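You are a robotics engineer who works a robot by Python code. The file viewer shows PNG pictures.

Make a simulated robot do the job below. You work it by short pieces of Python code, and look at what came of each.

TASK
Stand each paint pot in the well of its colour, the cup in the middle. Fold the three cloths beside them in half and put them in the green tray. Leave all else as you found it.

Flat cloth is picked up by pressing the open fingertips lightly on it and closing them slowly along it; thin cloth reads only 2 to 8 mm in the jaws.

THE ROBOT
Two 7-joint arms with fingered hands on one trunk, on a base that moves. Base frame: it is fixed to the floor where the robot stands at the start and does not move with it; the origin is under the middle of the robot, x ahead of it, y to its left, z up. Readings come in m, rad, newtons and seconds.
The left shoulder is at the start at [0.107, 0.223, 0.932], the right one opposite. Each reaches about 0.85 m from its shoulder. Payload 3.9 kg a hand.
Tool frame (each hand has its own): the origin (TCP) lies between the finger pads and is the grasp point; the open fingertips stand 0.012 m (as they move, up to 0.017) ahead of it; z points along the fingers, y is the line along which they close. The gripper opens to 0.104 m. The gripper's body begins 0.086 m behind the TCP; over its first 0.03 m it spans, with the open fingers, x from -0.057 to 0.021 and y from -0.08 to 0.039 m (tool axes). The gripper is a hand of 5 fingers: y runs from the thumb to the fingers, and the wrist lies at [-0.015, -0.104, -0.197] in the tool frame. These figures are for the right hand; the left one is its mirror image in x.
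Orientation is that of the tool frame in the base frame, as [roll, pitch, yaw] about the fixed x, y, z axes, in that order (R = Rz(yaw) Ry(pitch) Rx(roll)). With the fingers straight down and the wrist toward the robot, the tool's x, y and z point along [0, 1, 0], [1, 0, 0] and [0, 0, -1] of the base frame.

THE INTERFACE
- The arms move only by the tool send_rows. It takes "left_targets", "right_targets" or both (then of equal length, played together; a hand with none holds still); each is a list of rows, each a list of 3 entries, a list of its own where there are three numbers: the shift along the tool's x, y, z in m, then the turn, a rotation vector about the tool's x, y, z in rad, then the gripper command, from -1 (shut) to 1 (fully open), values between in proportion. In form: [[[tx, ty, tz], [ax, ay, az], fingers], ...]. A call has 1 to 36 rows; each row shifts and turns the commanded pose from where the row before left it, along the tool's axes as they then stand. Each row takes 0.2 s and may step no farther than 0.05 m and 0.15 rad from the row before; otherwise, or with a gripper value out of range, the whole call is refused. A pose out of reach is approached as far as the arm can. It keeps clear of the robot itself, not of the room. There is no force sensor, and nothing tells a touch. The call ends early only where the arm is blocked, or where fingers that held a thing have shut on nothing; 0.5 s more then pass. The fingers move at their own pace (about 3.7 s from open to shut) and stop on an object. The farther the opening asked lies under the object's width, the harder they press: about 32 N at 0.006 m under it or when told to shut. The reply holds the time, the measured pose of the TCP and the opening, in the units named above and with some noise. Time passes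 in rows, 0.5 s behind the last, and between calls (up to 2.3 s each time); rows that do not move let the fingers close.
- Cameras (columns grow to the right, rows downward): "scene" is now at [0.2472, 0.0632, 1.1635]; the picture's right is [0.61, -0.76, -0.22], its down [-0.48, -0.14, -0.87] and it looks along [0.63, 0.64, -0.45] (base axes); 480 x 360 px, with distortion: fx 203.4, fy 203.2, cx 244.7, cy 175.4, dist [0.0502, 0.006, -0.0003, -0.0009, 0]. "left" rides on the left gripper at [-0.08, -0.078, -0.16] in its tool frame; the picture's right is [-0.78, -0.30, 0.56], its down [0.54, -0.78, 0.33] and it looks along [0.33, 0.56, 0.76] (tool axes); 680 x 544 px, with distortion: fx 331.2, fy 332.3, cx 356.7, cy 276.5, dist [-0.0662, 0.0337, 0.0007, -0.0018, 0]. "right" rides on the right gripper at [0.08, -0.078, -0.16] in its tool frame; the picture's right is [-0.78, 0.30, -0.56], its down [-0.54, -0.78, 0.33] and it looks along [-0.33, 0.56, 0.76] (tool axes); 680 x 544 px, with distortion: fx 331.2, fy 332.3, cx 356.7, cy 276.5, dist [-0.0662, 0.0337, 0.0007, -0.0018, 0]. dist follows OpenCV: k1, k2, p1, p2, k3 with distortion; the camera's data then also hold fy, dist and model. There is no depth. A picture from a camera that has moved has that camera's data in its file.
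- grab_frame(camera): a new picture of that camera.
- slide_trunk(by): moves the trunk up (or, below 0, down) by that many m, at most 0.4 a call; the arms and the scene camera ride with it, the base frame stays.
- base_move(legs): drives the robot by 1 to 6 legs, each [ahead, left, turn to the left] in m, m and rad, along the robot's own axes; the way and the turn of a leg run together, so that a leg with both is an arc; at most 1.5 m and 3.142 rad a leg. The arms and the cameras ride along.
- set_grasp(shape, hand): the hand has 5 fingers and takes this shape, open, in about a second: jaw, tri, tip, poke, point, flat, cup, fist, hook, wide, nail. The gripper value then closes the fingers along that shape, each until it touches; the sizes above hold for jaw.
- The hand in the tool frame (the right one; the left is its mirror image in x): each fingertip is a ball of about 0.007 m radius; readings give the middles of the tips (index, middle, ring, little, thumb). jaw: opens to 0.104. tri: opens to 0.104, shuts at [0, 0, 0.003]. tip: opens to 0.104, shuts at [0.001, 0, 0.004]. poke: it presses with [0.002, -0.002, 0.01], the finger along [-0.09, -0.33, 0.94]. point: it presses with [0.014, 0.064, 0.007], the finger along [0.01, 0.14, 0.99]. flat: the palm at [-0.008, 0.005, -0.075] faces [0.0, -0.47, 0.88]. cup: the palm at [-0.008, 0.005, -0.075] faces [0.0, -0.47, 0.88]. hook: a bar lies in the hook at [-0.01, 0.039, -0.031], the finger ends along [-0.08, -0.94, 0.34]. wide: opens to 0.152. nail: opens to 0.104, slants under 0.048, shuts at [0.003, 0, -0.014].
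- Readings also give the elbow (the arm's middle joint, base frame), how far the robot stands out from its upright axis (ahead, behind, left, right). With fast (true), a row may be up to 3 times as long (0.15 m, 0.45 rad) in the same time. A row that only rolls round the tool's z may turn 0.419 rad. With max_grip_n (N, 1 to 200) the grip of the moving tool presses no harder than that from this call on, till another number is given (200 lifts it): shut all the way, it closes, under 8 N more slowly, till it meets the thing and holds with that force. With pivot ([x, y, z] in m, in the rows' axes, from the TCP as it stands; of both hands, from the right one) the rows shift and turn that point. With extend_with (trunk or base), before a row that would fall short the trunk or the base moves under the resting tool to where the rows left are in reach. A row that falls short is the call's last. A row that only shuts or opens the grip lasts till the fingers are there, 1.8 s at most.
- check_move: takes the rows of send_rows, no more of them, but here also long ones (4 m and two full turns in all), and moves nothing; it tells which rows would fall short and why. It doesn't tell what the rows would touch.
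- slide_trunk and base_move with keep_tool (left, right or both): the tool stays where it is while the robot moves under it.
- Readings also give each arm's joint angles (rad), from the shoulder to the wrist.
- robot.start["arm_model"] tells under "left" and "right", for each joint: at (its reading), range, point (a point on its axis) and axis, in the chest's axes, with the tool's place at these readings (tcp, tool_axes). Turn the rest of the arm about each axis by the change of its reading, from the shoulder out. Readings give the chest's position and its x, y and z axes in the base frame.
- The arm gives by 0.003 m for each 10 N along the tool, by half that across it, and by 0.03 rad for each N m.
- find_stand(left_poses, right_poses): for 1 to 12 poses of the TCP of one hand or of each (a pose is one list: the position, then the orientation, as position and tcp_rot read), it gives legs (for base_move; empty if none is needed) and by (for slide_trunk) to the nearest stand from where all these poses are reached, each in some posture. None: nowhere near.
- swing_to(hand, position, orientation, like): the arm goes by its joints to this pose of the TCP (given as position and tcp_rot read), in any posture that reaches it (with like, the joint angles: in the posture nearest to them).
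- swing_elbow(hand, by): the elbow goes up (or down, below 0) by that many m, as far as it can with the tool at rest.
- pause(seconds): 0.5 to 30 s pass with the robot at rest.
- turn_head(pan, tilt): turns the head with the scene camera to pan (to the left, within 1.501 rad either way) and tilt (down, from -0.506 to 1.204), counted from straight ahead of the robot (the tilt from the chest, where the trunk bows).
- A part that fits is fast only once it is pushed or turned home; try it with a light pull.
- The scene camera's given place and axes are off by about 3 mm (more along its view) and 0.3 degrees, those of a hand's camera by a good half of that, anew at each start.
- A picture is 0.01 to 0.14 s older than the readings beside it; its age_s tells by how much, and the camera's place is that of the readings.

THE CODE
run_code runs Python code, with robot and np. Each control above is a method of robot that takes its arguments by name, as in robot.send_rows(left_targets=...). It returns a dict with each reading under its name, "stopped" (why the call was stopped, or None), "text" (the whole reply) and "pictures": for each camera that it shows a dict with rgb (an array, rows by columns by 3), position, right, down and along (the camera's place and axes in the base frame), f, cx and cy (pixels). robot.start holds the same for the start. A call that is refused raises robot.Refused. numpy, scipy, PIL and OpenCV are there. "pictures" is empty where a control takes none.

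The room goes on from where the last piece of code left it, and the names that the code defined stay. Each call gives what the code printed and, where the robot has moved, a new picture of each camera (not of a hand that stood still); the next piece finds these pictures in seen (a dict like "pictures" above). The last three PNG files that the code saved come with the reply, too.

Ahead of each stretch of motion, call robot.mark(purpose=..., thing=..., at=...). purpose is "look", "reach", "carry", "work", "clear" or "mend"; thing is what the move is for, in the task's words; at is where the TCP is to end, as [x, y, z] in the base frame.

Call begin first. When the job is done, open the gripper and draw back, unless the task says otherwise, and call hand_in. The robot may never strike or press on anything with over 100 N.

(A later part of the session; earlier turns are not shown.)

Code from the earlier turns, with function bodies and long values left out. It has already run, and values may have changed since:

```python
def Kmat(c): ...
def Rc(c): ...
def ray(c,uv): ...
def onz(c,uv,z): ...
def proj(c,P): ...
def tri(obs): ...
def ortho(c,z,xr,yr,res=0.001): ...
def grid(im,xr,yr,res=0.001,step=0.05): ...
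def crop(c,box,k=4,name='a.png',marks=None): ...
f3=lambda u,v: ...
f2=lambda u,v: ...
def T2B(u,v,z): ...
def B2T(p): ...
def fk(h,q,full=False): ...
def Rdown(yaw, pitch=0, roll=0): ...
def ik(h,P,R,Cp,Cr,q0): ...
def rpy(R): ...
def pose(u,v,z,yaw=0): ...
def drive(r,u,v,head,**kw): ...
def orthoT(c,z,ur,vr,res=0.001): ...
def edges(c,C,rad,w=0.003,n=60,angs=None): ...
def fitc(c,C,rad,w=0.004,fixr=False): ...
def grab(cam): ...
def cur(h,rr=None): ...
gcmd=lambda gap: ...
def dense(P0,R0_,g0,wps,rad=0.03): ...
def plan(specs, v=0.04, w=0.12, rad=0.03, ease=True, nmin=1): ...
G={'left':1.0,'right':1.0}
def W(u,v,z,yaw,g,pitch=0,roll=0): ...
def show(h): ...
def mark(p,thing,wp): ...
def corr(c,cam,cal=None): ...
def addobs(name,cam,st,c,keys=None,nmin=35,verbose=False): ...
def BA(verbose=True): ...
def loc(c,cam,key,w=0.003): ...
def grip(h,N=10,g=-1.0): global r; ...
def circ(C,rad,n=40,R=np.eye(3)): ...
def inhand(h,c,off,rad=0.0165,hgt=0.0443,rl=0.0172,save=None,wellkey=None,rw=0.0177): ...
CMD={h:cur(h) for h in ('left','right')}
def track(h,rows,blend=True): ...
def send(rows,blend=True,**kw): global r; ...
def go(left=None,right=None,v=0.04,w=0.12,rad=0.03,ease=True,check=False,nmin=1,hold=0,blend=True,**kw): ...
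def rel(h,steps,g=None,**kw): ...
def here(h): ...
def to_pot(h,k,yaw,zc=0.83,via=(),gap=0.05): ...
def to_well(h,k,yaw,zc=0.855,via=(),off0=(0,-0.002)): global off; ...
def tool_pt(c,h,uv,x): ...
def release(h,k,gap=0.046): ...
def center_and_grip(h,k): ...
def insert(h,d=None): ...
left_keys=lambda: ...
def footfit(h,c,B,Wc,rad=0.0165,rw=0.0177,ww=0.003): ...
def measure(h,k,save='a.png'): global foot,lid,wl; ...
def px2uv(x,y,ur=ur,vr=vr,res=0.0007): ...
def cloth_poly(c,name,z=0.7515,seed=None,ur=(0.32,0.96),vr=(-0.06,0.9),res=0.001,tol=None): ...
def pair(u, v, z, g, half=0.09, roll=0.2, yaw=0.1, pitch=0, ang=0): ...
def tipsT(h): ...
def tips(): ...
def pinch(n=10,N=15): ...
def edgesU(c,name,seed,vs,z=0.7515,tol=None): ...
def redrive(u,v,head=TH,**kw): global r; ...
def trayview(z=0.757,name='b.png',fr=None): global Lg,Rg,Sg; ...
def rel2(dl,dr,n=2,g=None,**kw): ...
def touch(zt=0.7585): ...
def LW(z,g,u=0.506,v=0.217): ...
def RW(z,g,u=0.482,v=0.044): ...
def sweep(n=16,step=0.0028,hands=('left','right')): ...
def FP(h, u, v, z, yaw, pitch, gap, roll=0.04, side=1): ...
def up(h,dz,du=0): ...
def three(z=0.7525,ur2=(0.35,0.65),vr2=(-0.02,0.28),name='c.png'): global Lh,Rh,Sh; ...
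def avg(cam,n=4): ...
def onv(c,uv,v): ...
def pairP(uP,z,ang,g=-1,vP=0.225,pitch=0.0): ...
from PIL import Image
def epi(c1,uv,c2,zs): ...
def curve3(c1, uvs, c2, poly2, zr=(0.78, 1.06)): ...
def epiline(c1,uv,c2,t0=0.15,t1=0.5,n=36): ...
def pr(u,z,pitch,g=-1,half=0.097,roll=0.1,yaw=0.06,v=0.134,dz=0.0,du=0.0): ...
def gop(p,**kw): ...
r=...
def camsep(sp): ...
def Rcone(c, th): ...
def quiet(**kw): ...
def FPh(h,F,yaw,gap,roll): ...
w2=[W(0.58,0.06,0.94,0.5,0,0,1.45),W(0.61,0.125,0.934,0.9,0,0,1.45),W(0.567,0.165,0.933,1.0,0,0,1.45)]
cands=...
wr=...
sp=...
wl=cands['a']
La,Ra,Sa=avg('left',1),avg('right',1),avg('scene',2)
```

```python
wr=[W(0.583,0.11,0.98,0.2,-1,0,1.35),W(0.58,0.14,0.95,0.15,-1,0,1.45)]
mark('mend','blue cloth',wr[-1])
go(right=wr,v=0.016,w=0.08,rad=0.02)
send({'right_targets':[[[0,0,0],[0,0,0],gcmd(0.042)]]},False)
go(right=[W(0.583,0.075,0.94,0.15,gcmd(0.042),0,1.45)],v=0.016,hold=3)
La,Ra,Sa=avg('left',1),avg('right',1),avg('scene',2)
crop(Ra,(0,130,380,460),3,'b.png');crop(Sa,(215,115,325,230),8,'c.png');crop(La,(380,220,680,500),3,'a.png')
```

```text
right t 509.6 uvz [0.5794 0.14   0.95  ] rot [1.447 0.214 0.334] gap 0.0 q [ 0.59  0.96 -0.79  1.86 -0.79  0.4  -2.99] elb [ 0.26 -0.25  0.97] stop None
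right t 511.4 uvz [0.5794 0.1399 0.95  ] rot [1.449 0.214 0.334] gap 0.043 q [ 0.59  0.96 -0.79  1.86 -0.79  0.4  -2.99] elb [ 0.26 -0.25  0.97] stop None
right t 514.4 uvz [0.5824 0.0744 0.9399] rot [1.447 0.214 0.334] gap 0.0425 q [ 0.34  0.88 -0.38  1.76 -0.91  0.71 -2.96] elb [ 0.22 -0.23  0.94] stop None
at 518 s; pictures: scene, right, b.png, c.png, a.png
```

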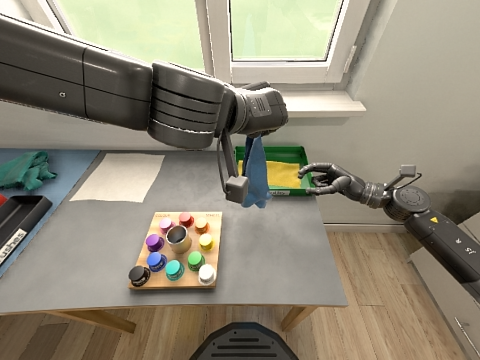

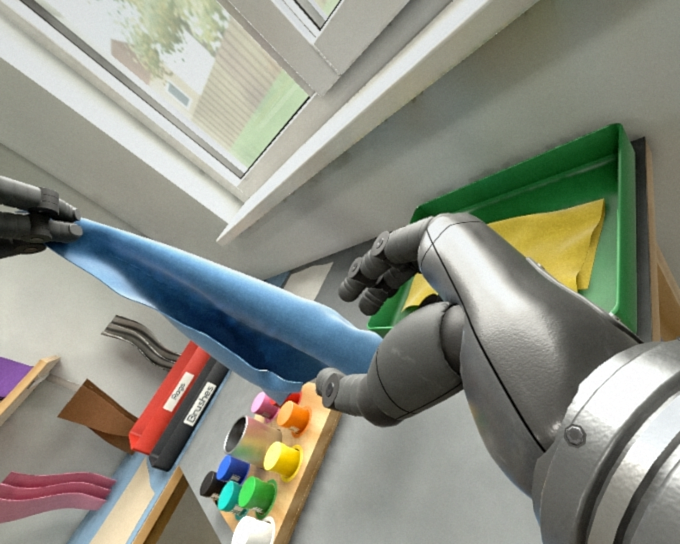

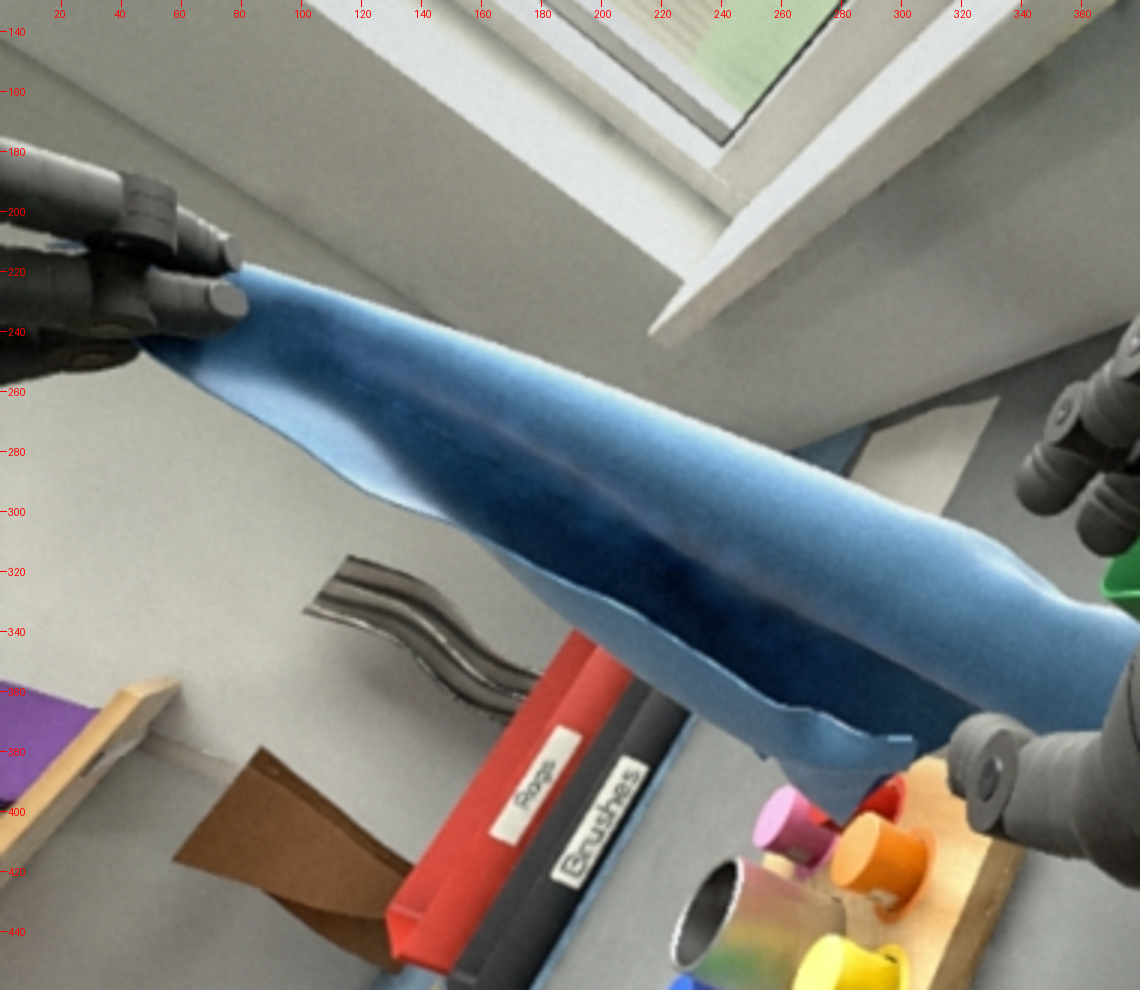

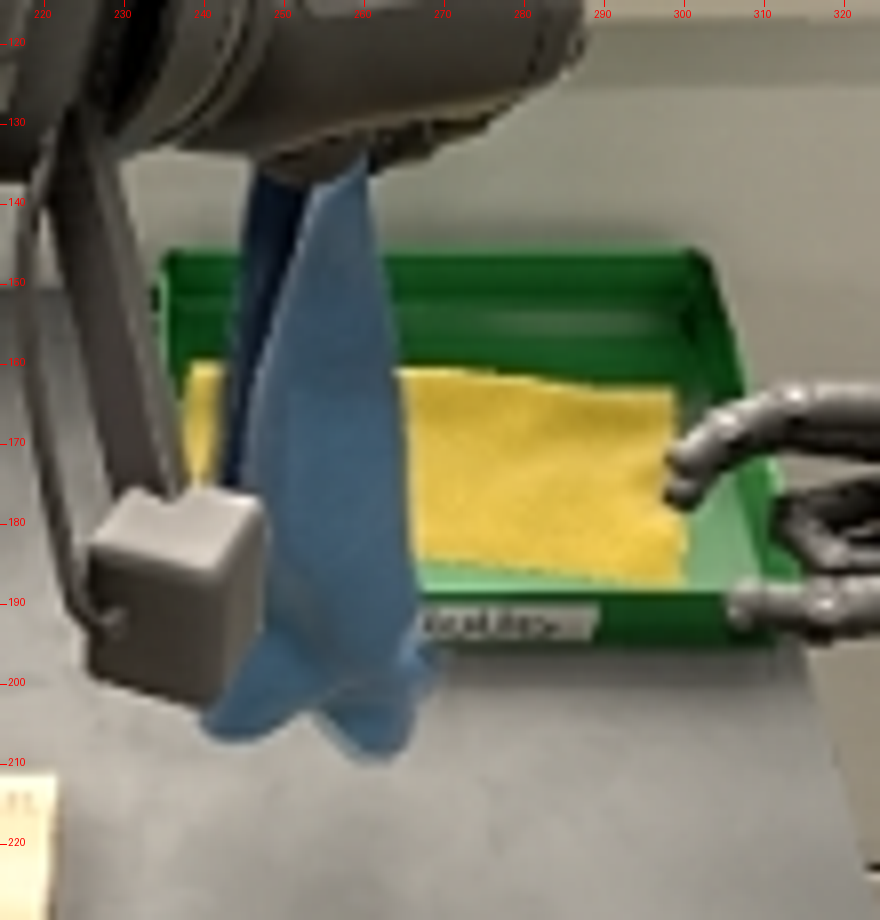

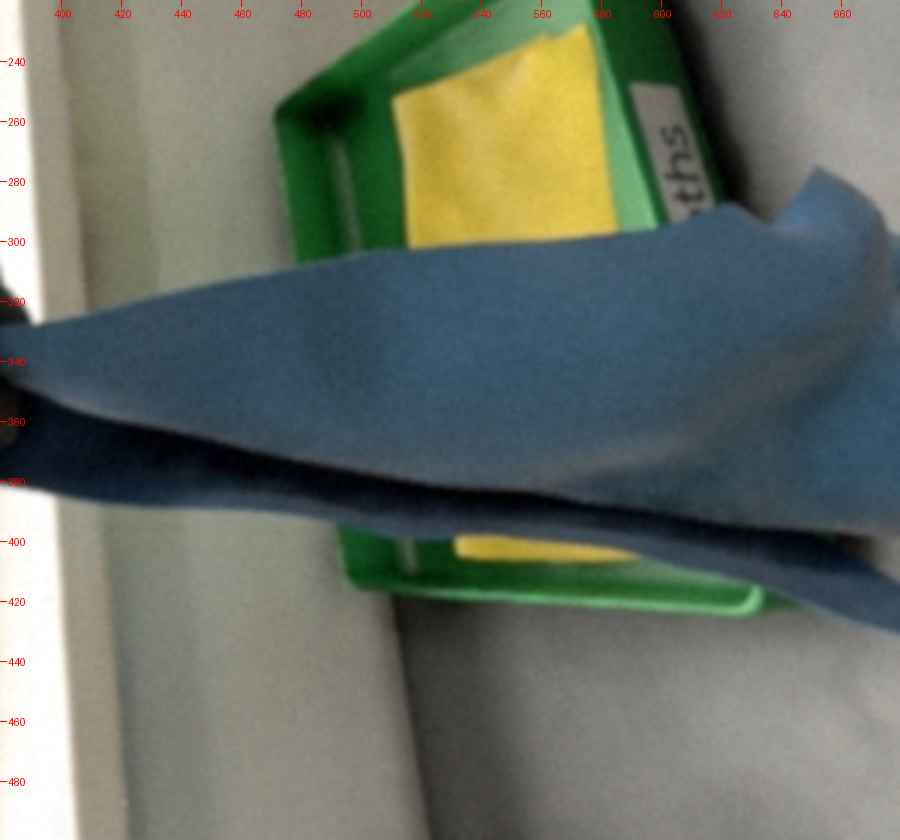

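```python
La,Ra,Sa=avg('left',1),avg('right',1),avg('scene',2)
crop(Ra,(200,320,330,420),8,'b.png');crop(La,(570,240,680,350),8,'a.png');crop(Sa,(235,165,285,215),18,'c.png')
P,e=tri([(La,np.array([652,275.])),(Ra,np.array([304,375.]))]);print(B2T(P),e,proj(Sa,P))
print('upper');print(curve3(Ra,[(295,375),(285,373),(272,366),(258,364),(240,351),(215,336),(185,324)],La,[(652,275),(645,284),(637,294),(623,287),(605,295),(560,300),(500,305),(440,315)]))
print('lower');print(curve3(Ra,[(302,381),(295,390),(287,399),(280,404)],La,[(652,275),(665,282),(674,293),(677,310),(676,330)]))
```

```text
[0.5582 0.1666 0.9029] [13.2, 9.5] [269.6374 196.9205]
upper
[[0.5622 0.1747 0.9105 0.2121]
 [0.5595 0.1732 0.9202 0.0821]
 [0.5598 0.177  0.9316 0.2563]
 [0.5563 0.1803 0.9418 0.0438]
 [0.5585 0.1824 0.9594 0.4018]
 [0.5594 0.1854 0.9816 0.6977]
 [0.5567 0.1881 1.0046 0.5315]]
lower
[[ 0.5649  0.2069  0.8851 11.2162]
 [ 0.5544  0.2029  0.8897  0.1988]
 [ 0.5435  0.189   0.9001  0.1002]
 [ 0.5372  0.183   0.9069  2.3469]]
at 521 s; pictures: b.png, a.png, c.png
```

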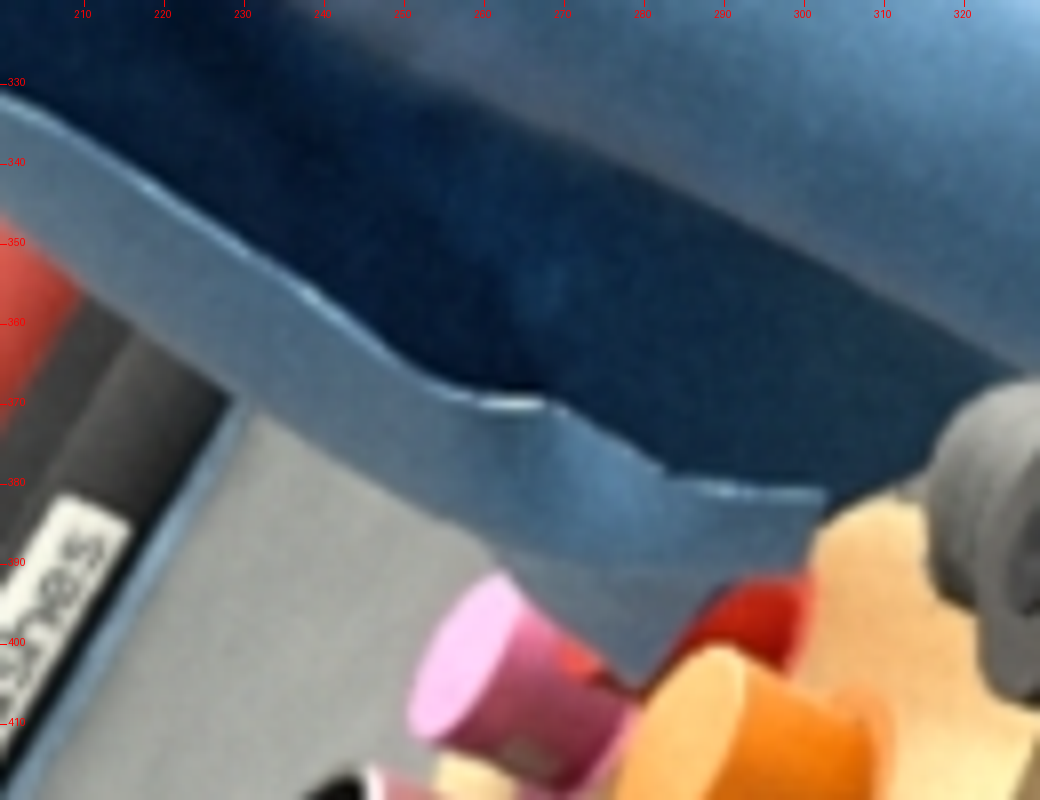

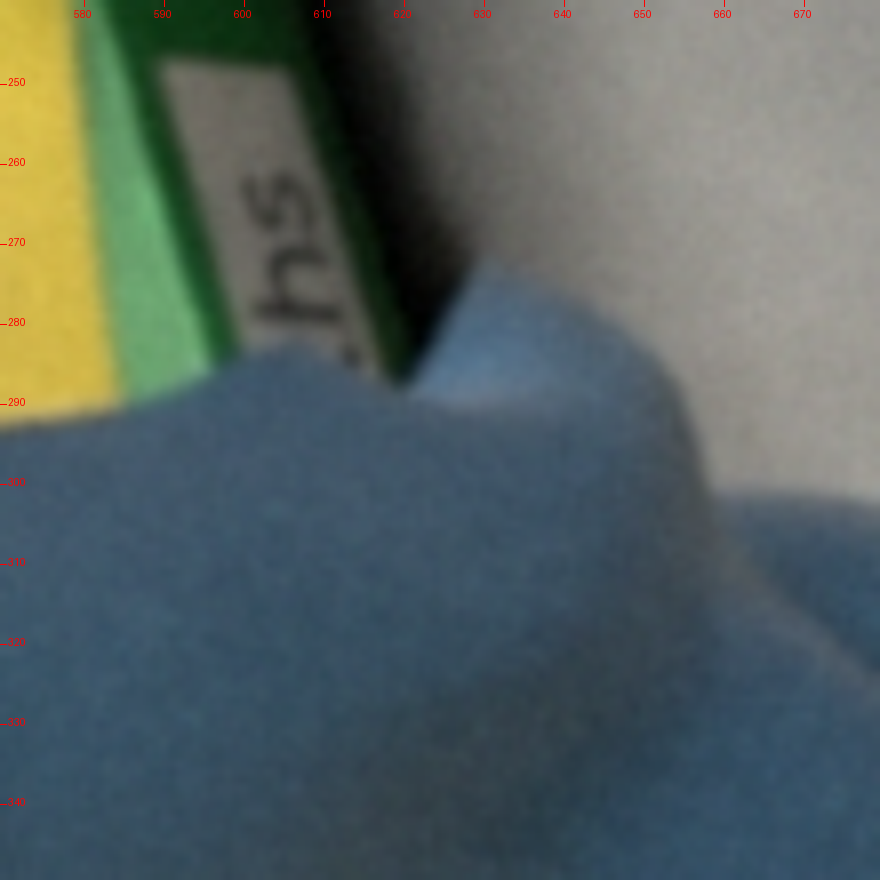

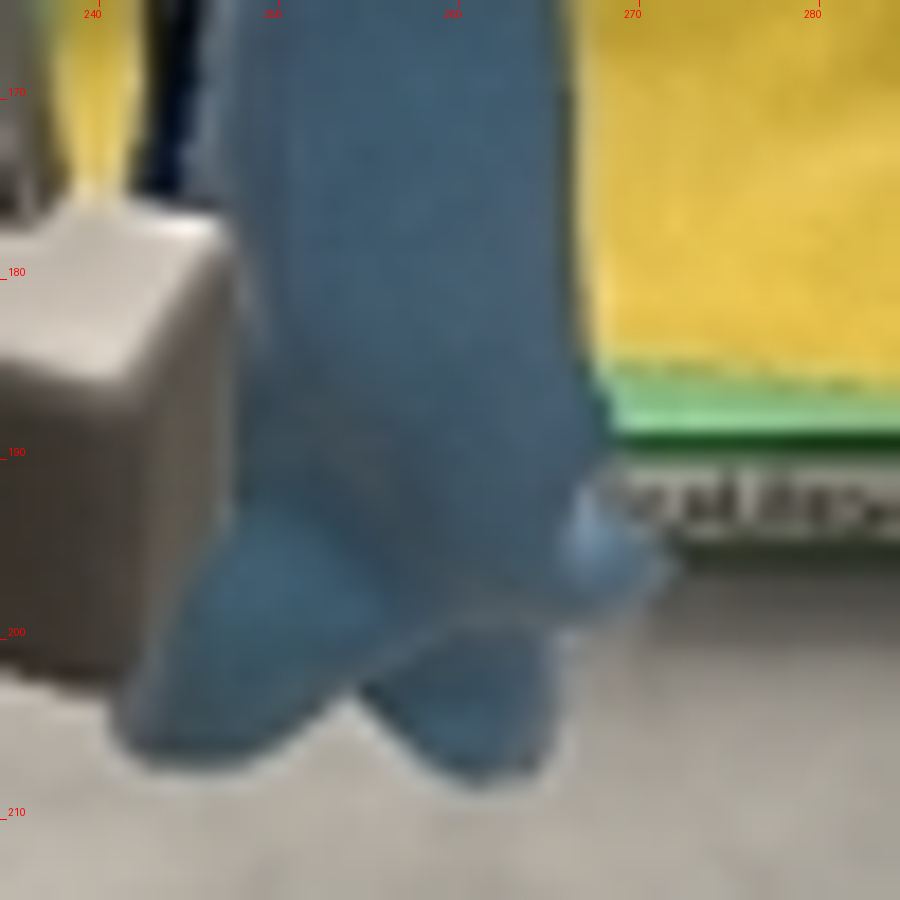

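```python
r=robot.pause(seconds=4)
La,Ra,Sa=avg('left',1),avg('right',1),avg('scene',1)
La2,Ra2=avg('left',1),avg('right',1)
A=crop(Ra,(220,330,330,420),6,None);B=crop(Ra2,(220,330,330,420),6,None);Image.fromarray(np.hstack([A,B])).save('b.png')
A=crop(La,(570,240,680,350),6,None);B=crop(La2,(570,240,680,350),6,None);Image.fromarray(np.hstack([A,B])).save('a.png')
crop(Sa,(235,165,285,215),18,'c.png')
```

```text
at 525 s; pictures: scene, b.png, a.png, c.png
```

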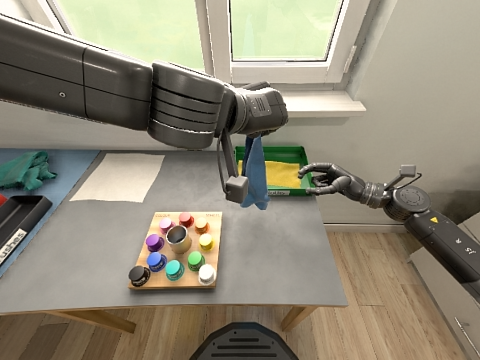

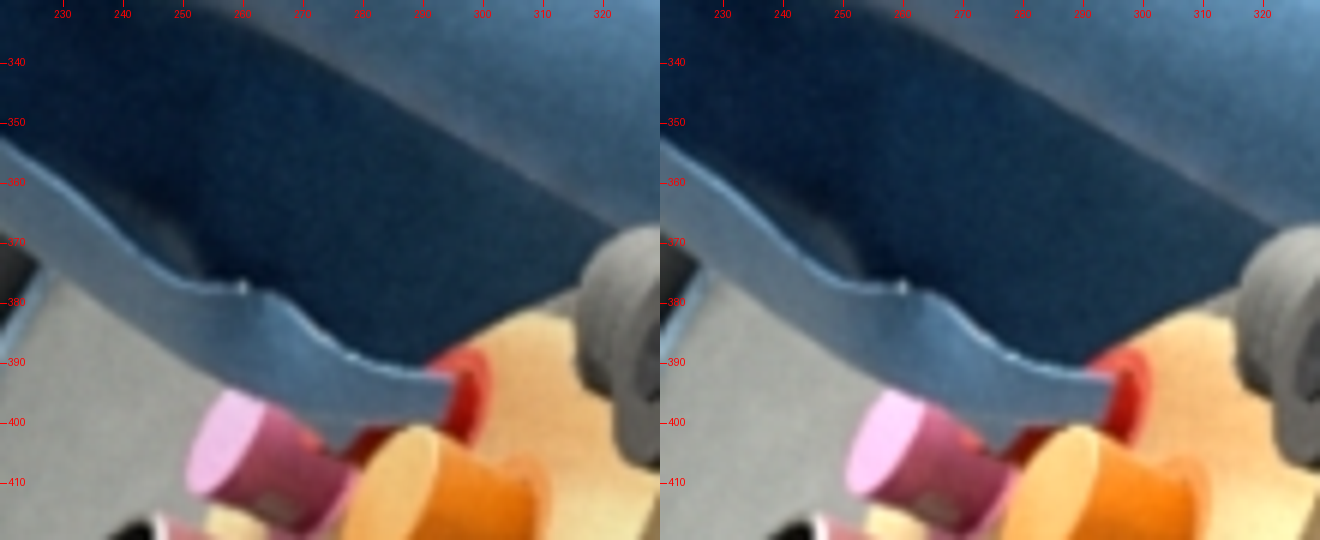

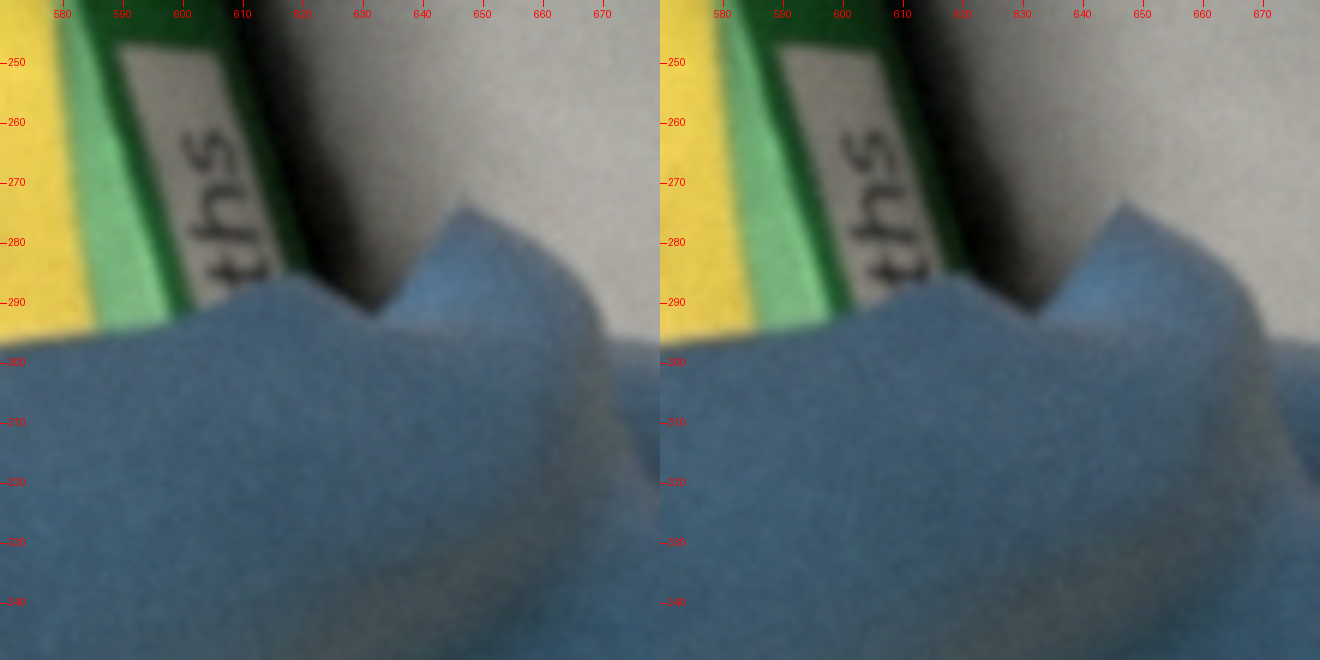

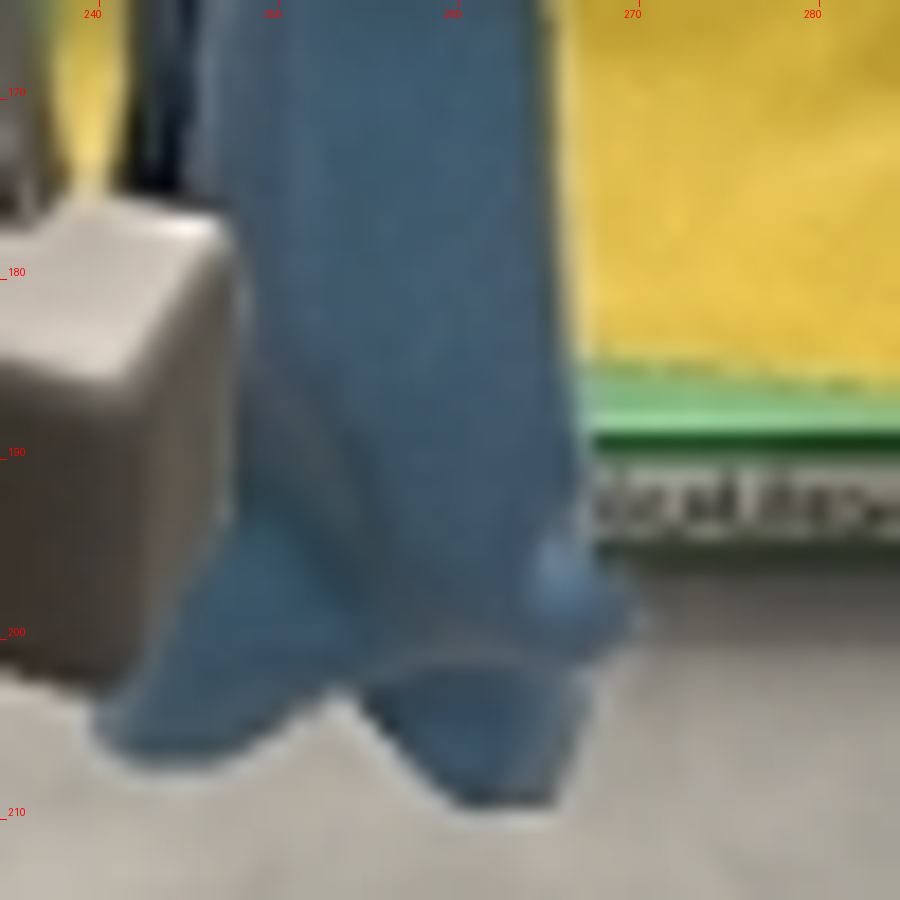

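```python
P,e=tri([(La,np.array([647,272.5])),(Ra,np.array([295,393.])),(Sa,np.array([270.5,199.]))]);K_=B2T(P);print(K_,e)
U_=curve3(Ra,[(285,391),(277,388),(265,378),(250,377),(235,364),(220,353)],La,[(647,272.5),(640,282),(632,292),(619,285),(600,293),(560,298),(500,305)]);print(U_)
print(curve3(La,[(655,277),(665,285),(670,300),(668,325)],Sa,[(270.5,199),(267,201.5),(262,200.5),(256,202),(250,206)]))
Q=np.array([K_[0]-0.001,K_[1]+0.021,K_[2]+0.023]);yaw=0.15
wr=[W(Q[0]-0.002,Q[1]-0.05,Q[2]+0.003,yaw,gcmd(0.04),0,1.45),W(*Q,yaw,gcmd(0.036),0,1.45)]
print(Q,quiet(right=wr,v=0.016,w=0.08,rad=0.02))
```

```text
[0.5486 0.1654 0.9077] [0.8, 0.5, 0.3]
[[0.547  0.1692 0.9148 0.2591]
 [0.5465 0.173  0.9206 0.1174]
 [0.5494 0.179  0.9313 0.1274]
 [0.5447 0.1787 0.943  0.1657]
 [0.5483 0.1823 0.9576 0.295 ]
 [0.5502 0.1841 0.9718 0.2815]]
[[0.548  0.1687 0.903  0.0245]
 [0.5481 0.1742 0.8959 0.0272]
 [0.5372 0.189  0.9152 0.0105]
 [0.594  0.1922 0.8315 0.0675]]
[0.5476 0.1864 0.9307] (True, '10 every row is in reach\nright \n')
at 525 s; pictures: scene
```

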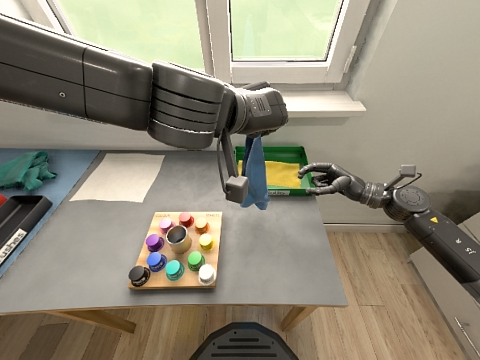

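```python
print(curve3(La,[(655,277),(665,285),(670,300),(668,325)],Ra,[(295,393),(293,400),(285,400.5),(275,400),(262,394)]))
Q=np.array([0.545,0.190,0.921]);yaw=0.15
wr=[W(0.545,0.14,0.935,yaw,gcmd(0.04),0,1.3),W(*Q,yaw,gcmd(0.036),0,1.3)]
mark('reach','blue cloth',wr[-1])
go(right=wr,v=0.016,w=0.08,rad=0.02)
La,Ra=avg('left',1),avg('right',1)
crop(La,(540,160,680,380),4,'a.png');crop(Ra,(220,250,420,430),5,'b.png')
```

```text
[[0.5466 0.1693 0.9054 0.1222]
 [0.5401 0.1776 0.9098 0.0371]
 [0.5384 0.1886 0.9131 0.1002]
 [0.5413 0.2045 0.9184 3.8717]]
right t 527.5 uvz [0.5447 0.1903 0.9216] rot [1.294 0.202 0.302] gap 0.0365 q [ 0.45  0.84 -0.68  2.02 -1.61  0.44 -2.38] elb [ 0.25 -0.22  0.93] stop None
at 528 s; pictures: scene, right, a.png, b.png
```

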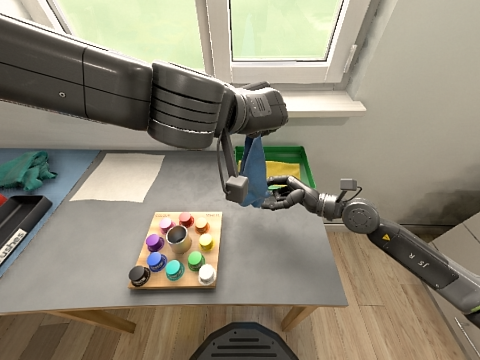

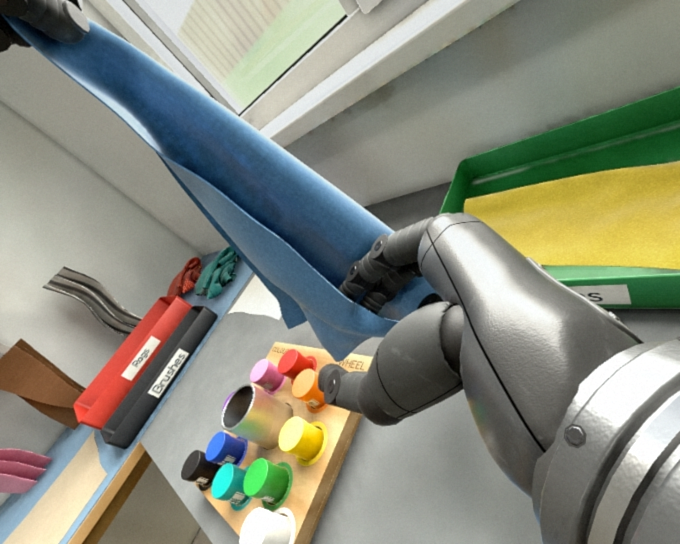

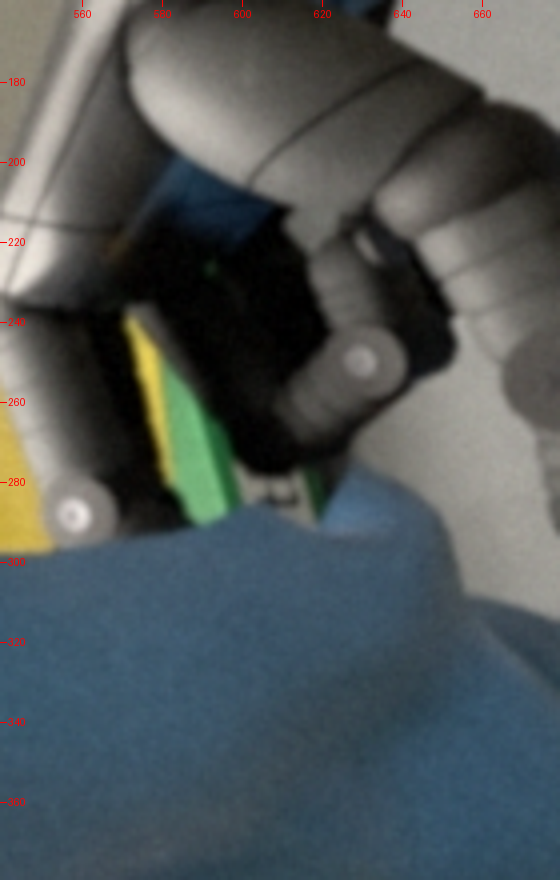

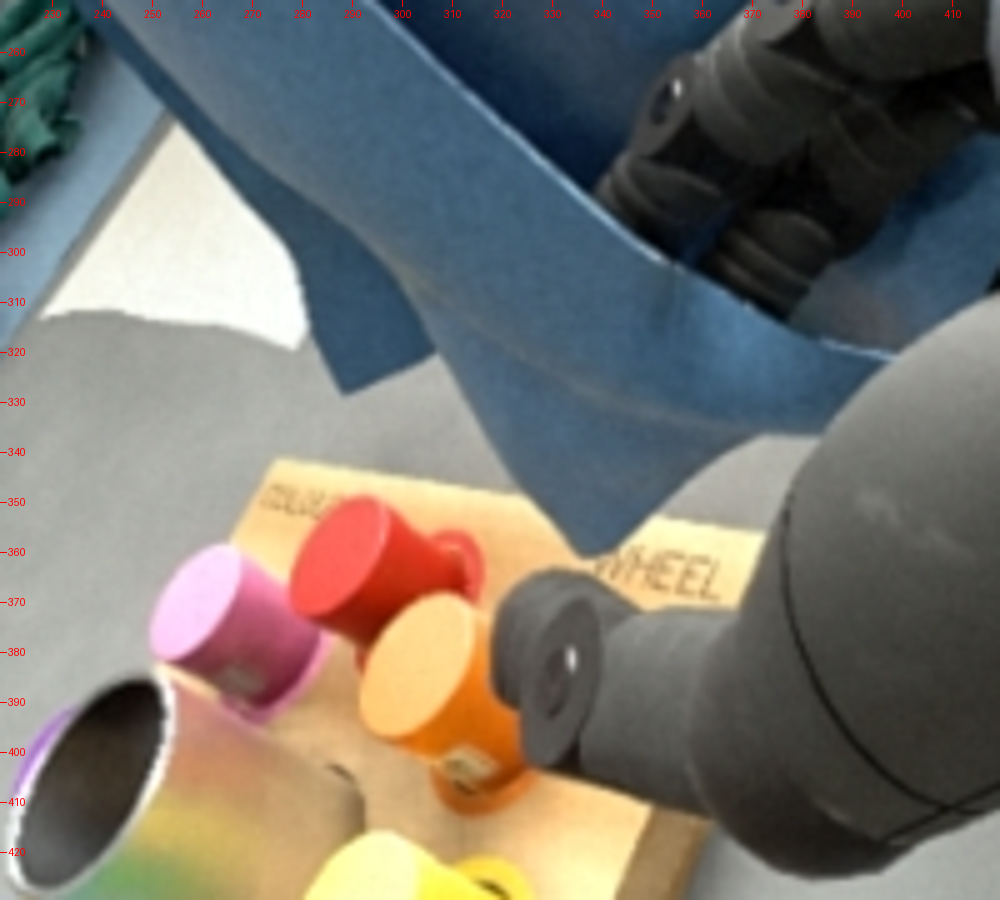

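```python
print(curve3(La,[(640,281),(650,292),(654,310)],Ra,[(400,336),(385,336.5),(370,337),(357,344),(338,361)]))
go(right=[W(0.550,0.195,0.933,0.15,gcmd(0.028),0,1.42)],v=0.008,w=0.06)
send({'right_targets':[[[0,0,0],[0,0,0],-1]]},False,max_grip_n=20)
print(r['right_fingertips'])
La,Ra=avg('left',1),avg('right',1)
crop(La,(540,160,680,380),4,'a.png');crop(Ra,(220,250,420,430),5,'b.png')
```

```text
[[0.5574 0.1688 0.9043 1.5331]
 [0.5462 0.1812 0.9161 0.0987]
 [0.5679 0.1873 0.8835 1.299 ]]
right t 529.4 uvz [0.55   0.195  0.9331] rot [1.418 0.206 0.328] gap 0.0293 q [ 0.4   0.78 -0.63  1.98 -1.43  0.43 -2.54] elb [ 0.24 -0.21  0.92] stop None
right t 531.9 uvz [0.5507 0.1948 0.9339] rot [1.418 0.206 0.328] gap 0.0 q [ 0.41  0.78 -0.63  1.98 -1.43  0.43 -2.54] elb [ 0.24 -0.21  0.92] stop None
[[0.0089, -0.0006, 0.0026], [-0.008, 0.0004, 0.0039], [-0.0256, -0.0074, -0.0616], [-0.0361, -0.0087, -0.0674], [-0.0008, -0.0081, 0.0035]]
at 534 s; pictures: scene, right, a.png, b.png
```

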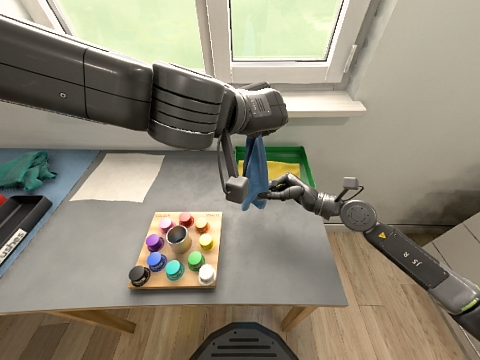

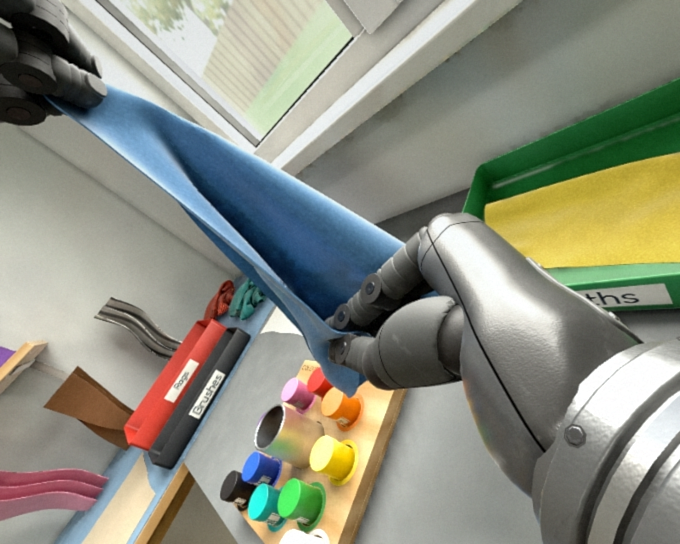

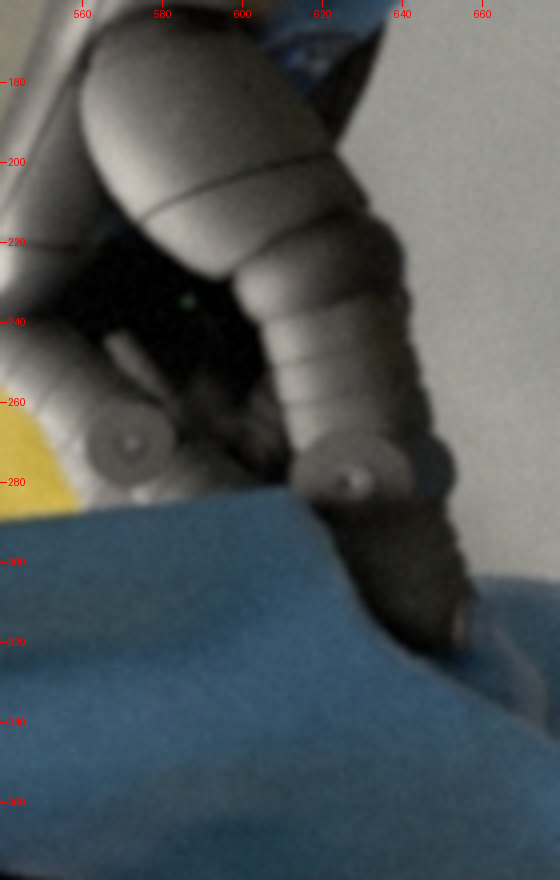

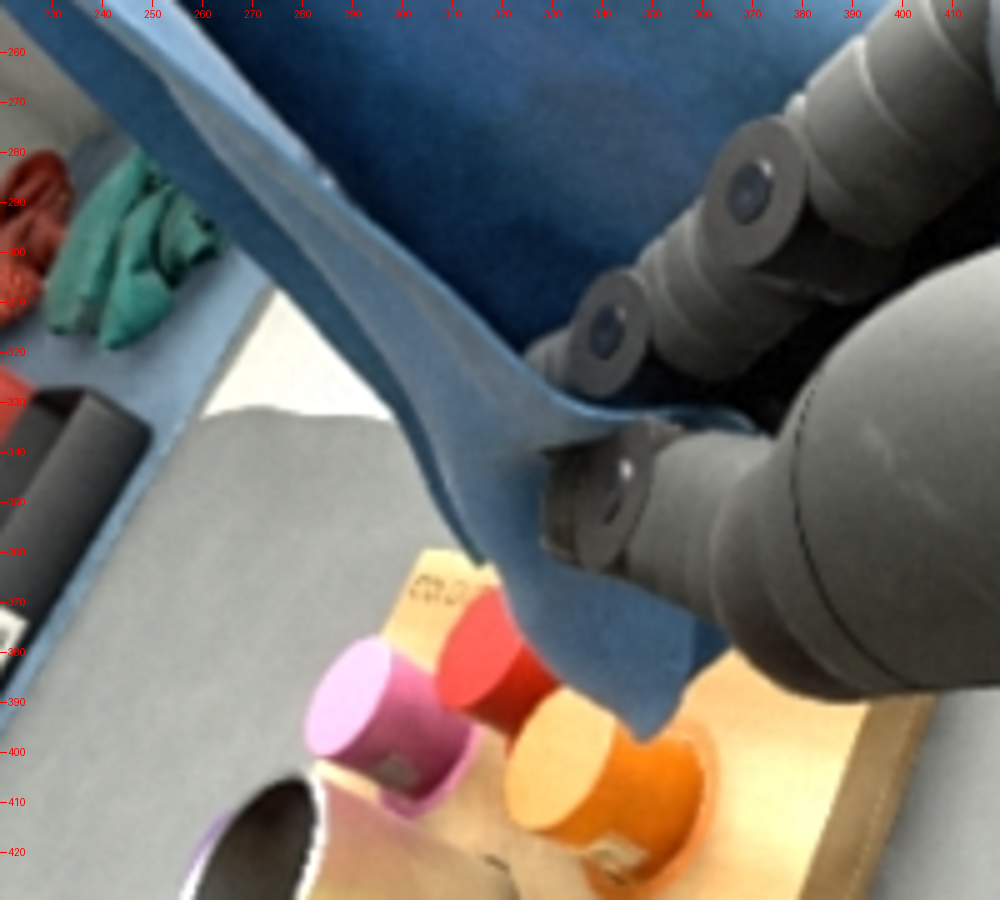

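```python
e_=pr(0.63,1.045,0.2,half=0.094,roll=0.08,yaw=0.12)
wl=[W(0.595,0.24,1.09,-0.6,-1,0.15,0.25),e_[0]]
wr=[W(0.585,0.10,0.985,0.2,-1,0.1,0.8),e_[1]]
sp={h:dense(*CMD[h],G[h],wp,rad=0.05) for h,wp in (('left',wl),('right',wr))};print(camsep(sp))
mark('carry','blue cloth',e_[0])
go(left=wl,right=wr,v=0.018,w=0.08,rad=0.05,hold=3)
La,Ra,Sa=avg('left',1),avg('right',1),avg('scene',2)
crop(Sa,(215,115,355,215),7,'c.png')
```

```text
[[0.179 0.169 0.163 0.162 0.163 0.166 0.168 0.171 0.174 0.18  0.188]
 [0.261 0.248 0.235 0.22  0.204 0.185 0.163 0.141 0.118 0.098 0.081]]
left t 540.0 uvz [0.6299 0.2249 1.0453] rot [-0.036 -0.213 -0.125] gap 0.0 q [ 2.18  0.35 -1.93  1.89  1.12 -1.09  1.64] elb [0.42 0.56 1.29] stop None
right t 540.0 uvz [0.6298 0.0424 1.0447] rot [ 0.121 -0.174  0.118] gap 0.0 q [ 1.29  0.91 -0.86  2.08 -2.18  1.46 -2.27] elb [ 0.35 -0.23  1.08] stop None
at 542 s; pictures: scene, right, left, c.png
```

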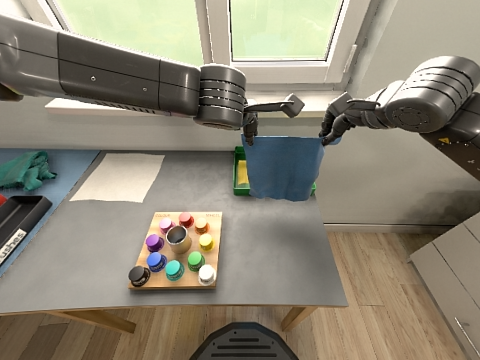

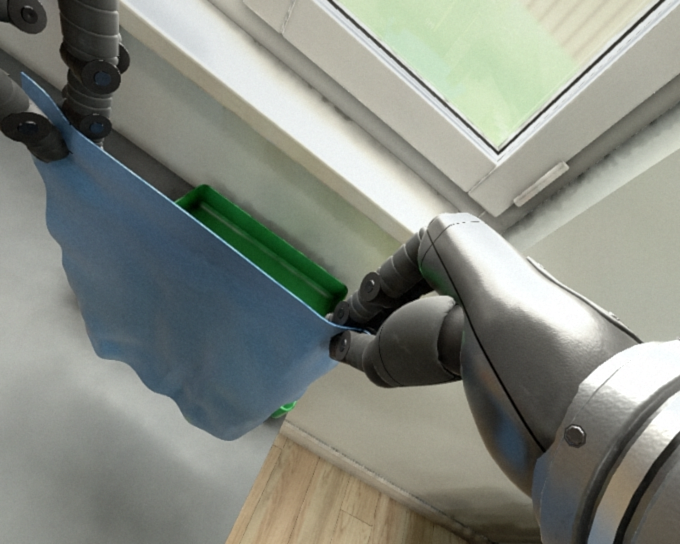

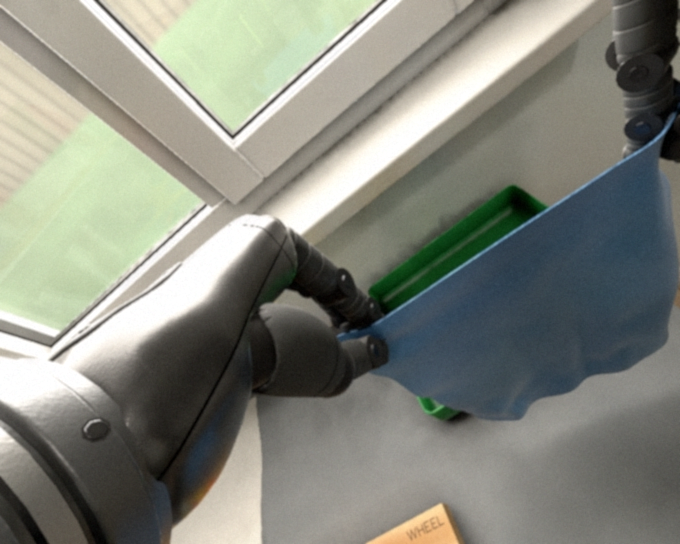

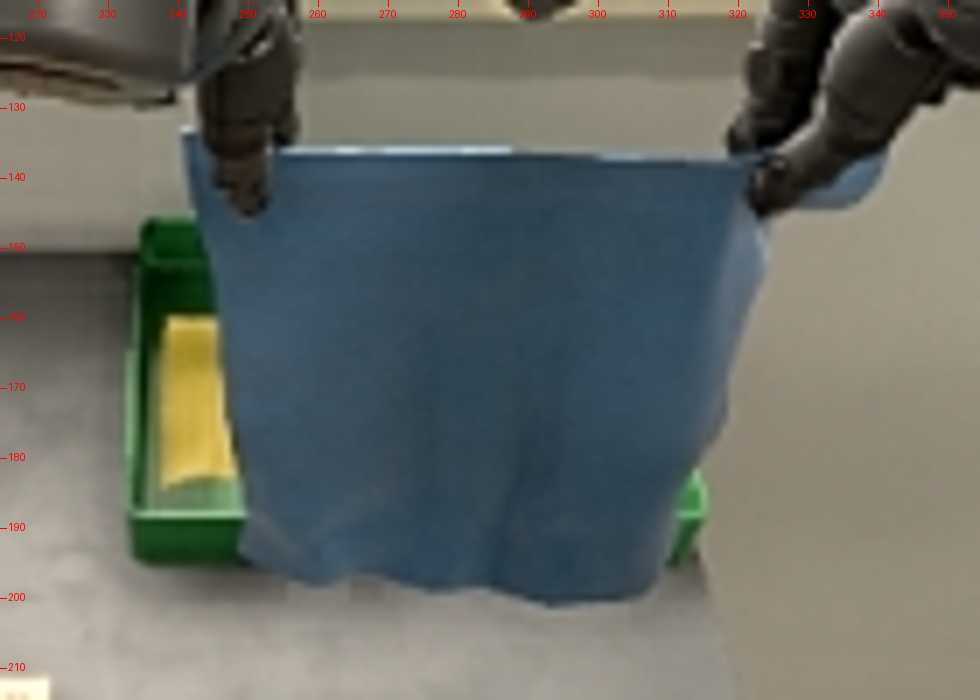

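```python
kb=dict(half=0.0885,roll=0.1,yaw=0.1,v=0.147)
gop([pr(0.655,1.05,0.2,**kb)],v=0.008,hold=3)
La,Ra,Sa=avg('left',1),avg('right',1),avg('scene',2)
crop(Sa,(215,115,355,215),7,'c.png');crop(La,(330,100,680,440),3,'a.png');crop(Ra,(0,60,400,460),2,'b.png')
```

```text
left t 543.5 uvz [0.6553 0.2354 1.0504] rot [-0.049 -0.214 -0.107] gap 0.0 q [ 2.17  0.37 -1.95  1.82  1.14 -1.04  1.57] elb [0.42 0.56 1.29] stop None
right t 543.5 uvz [0.6551 0.0582 1.0489] rot [ 0.14  -0.173  0.095] gap 0.0 q [ 1.32  0.82 -0.88  1.98 -2.22  1.46 -2.26] elb [ 0.37 -0.21  1.08] stop None
at 547 s; pictures: scene, right, left, c.png, a.png, b.png
```

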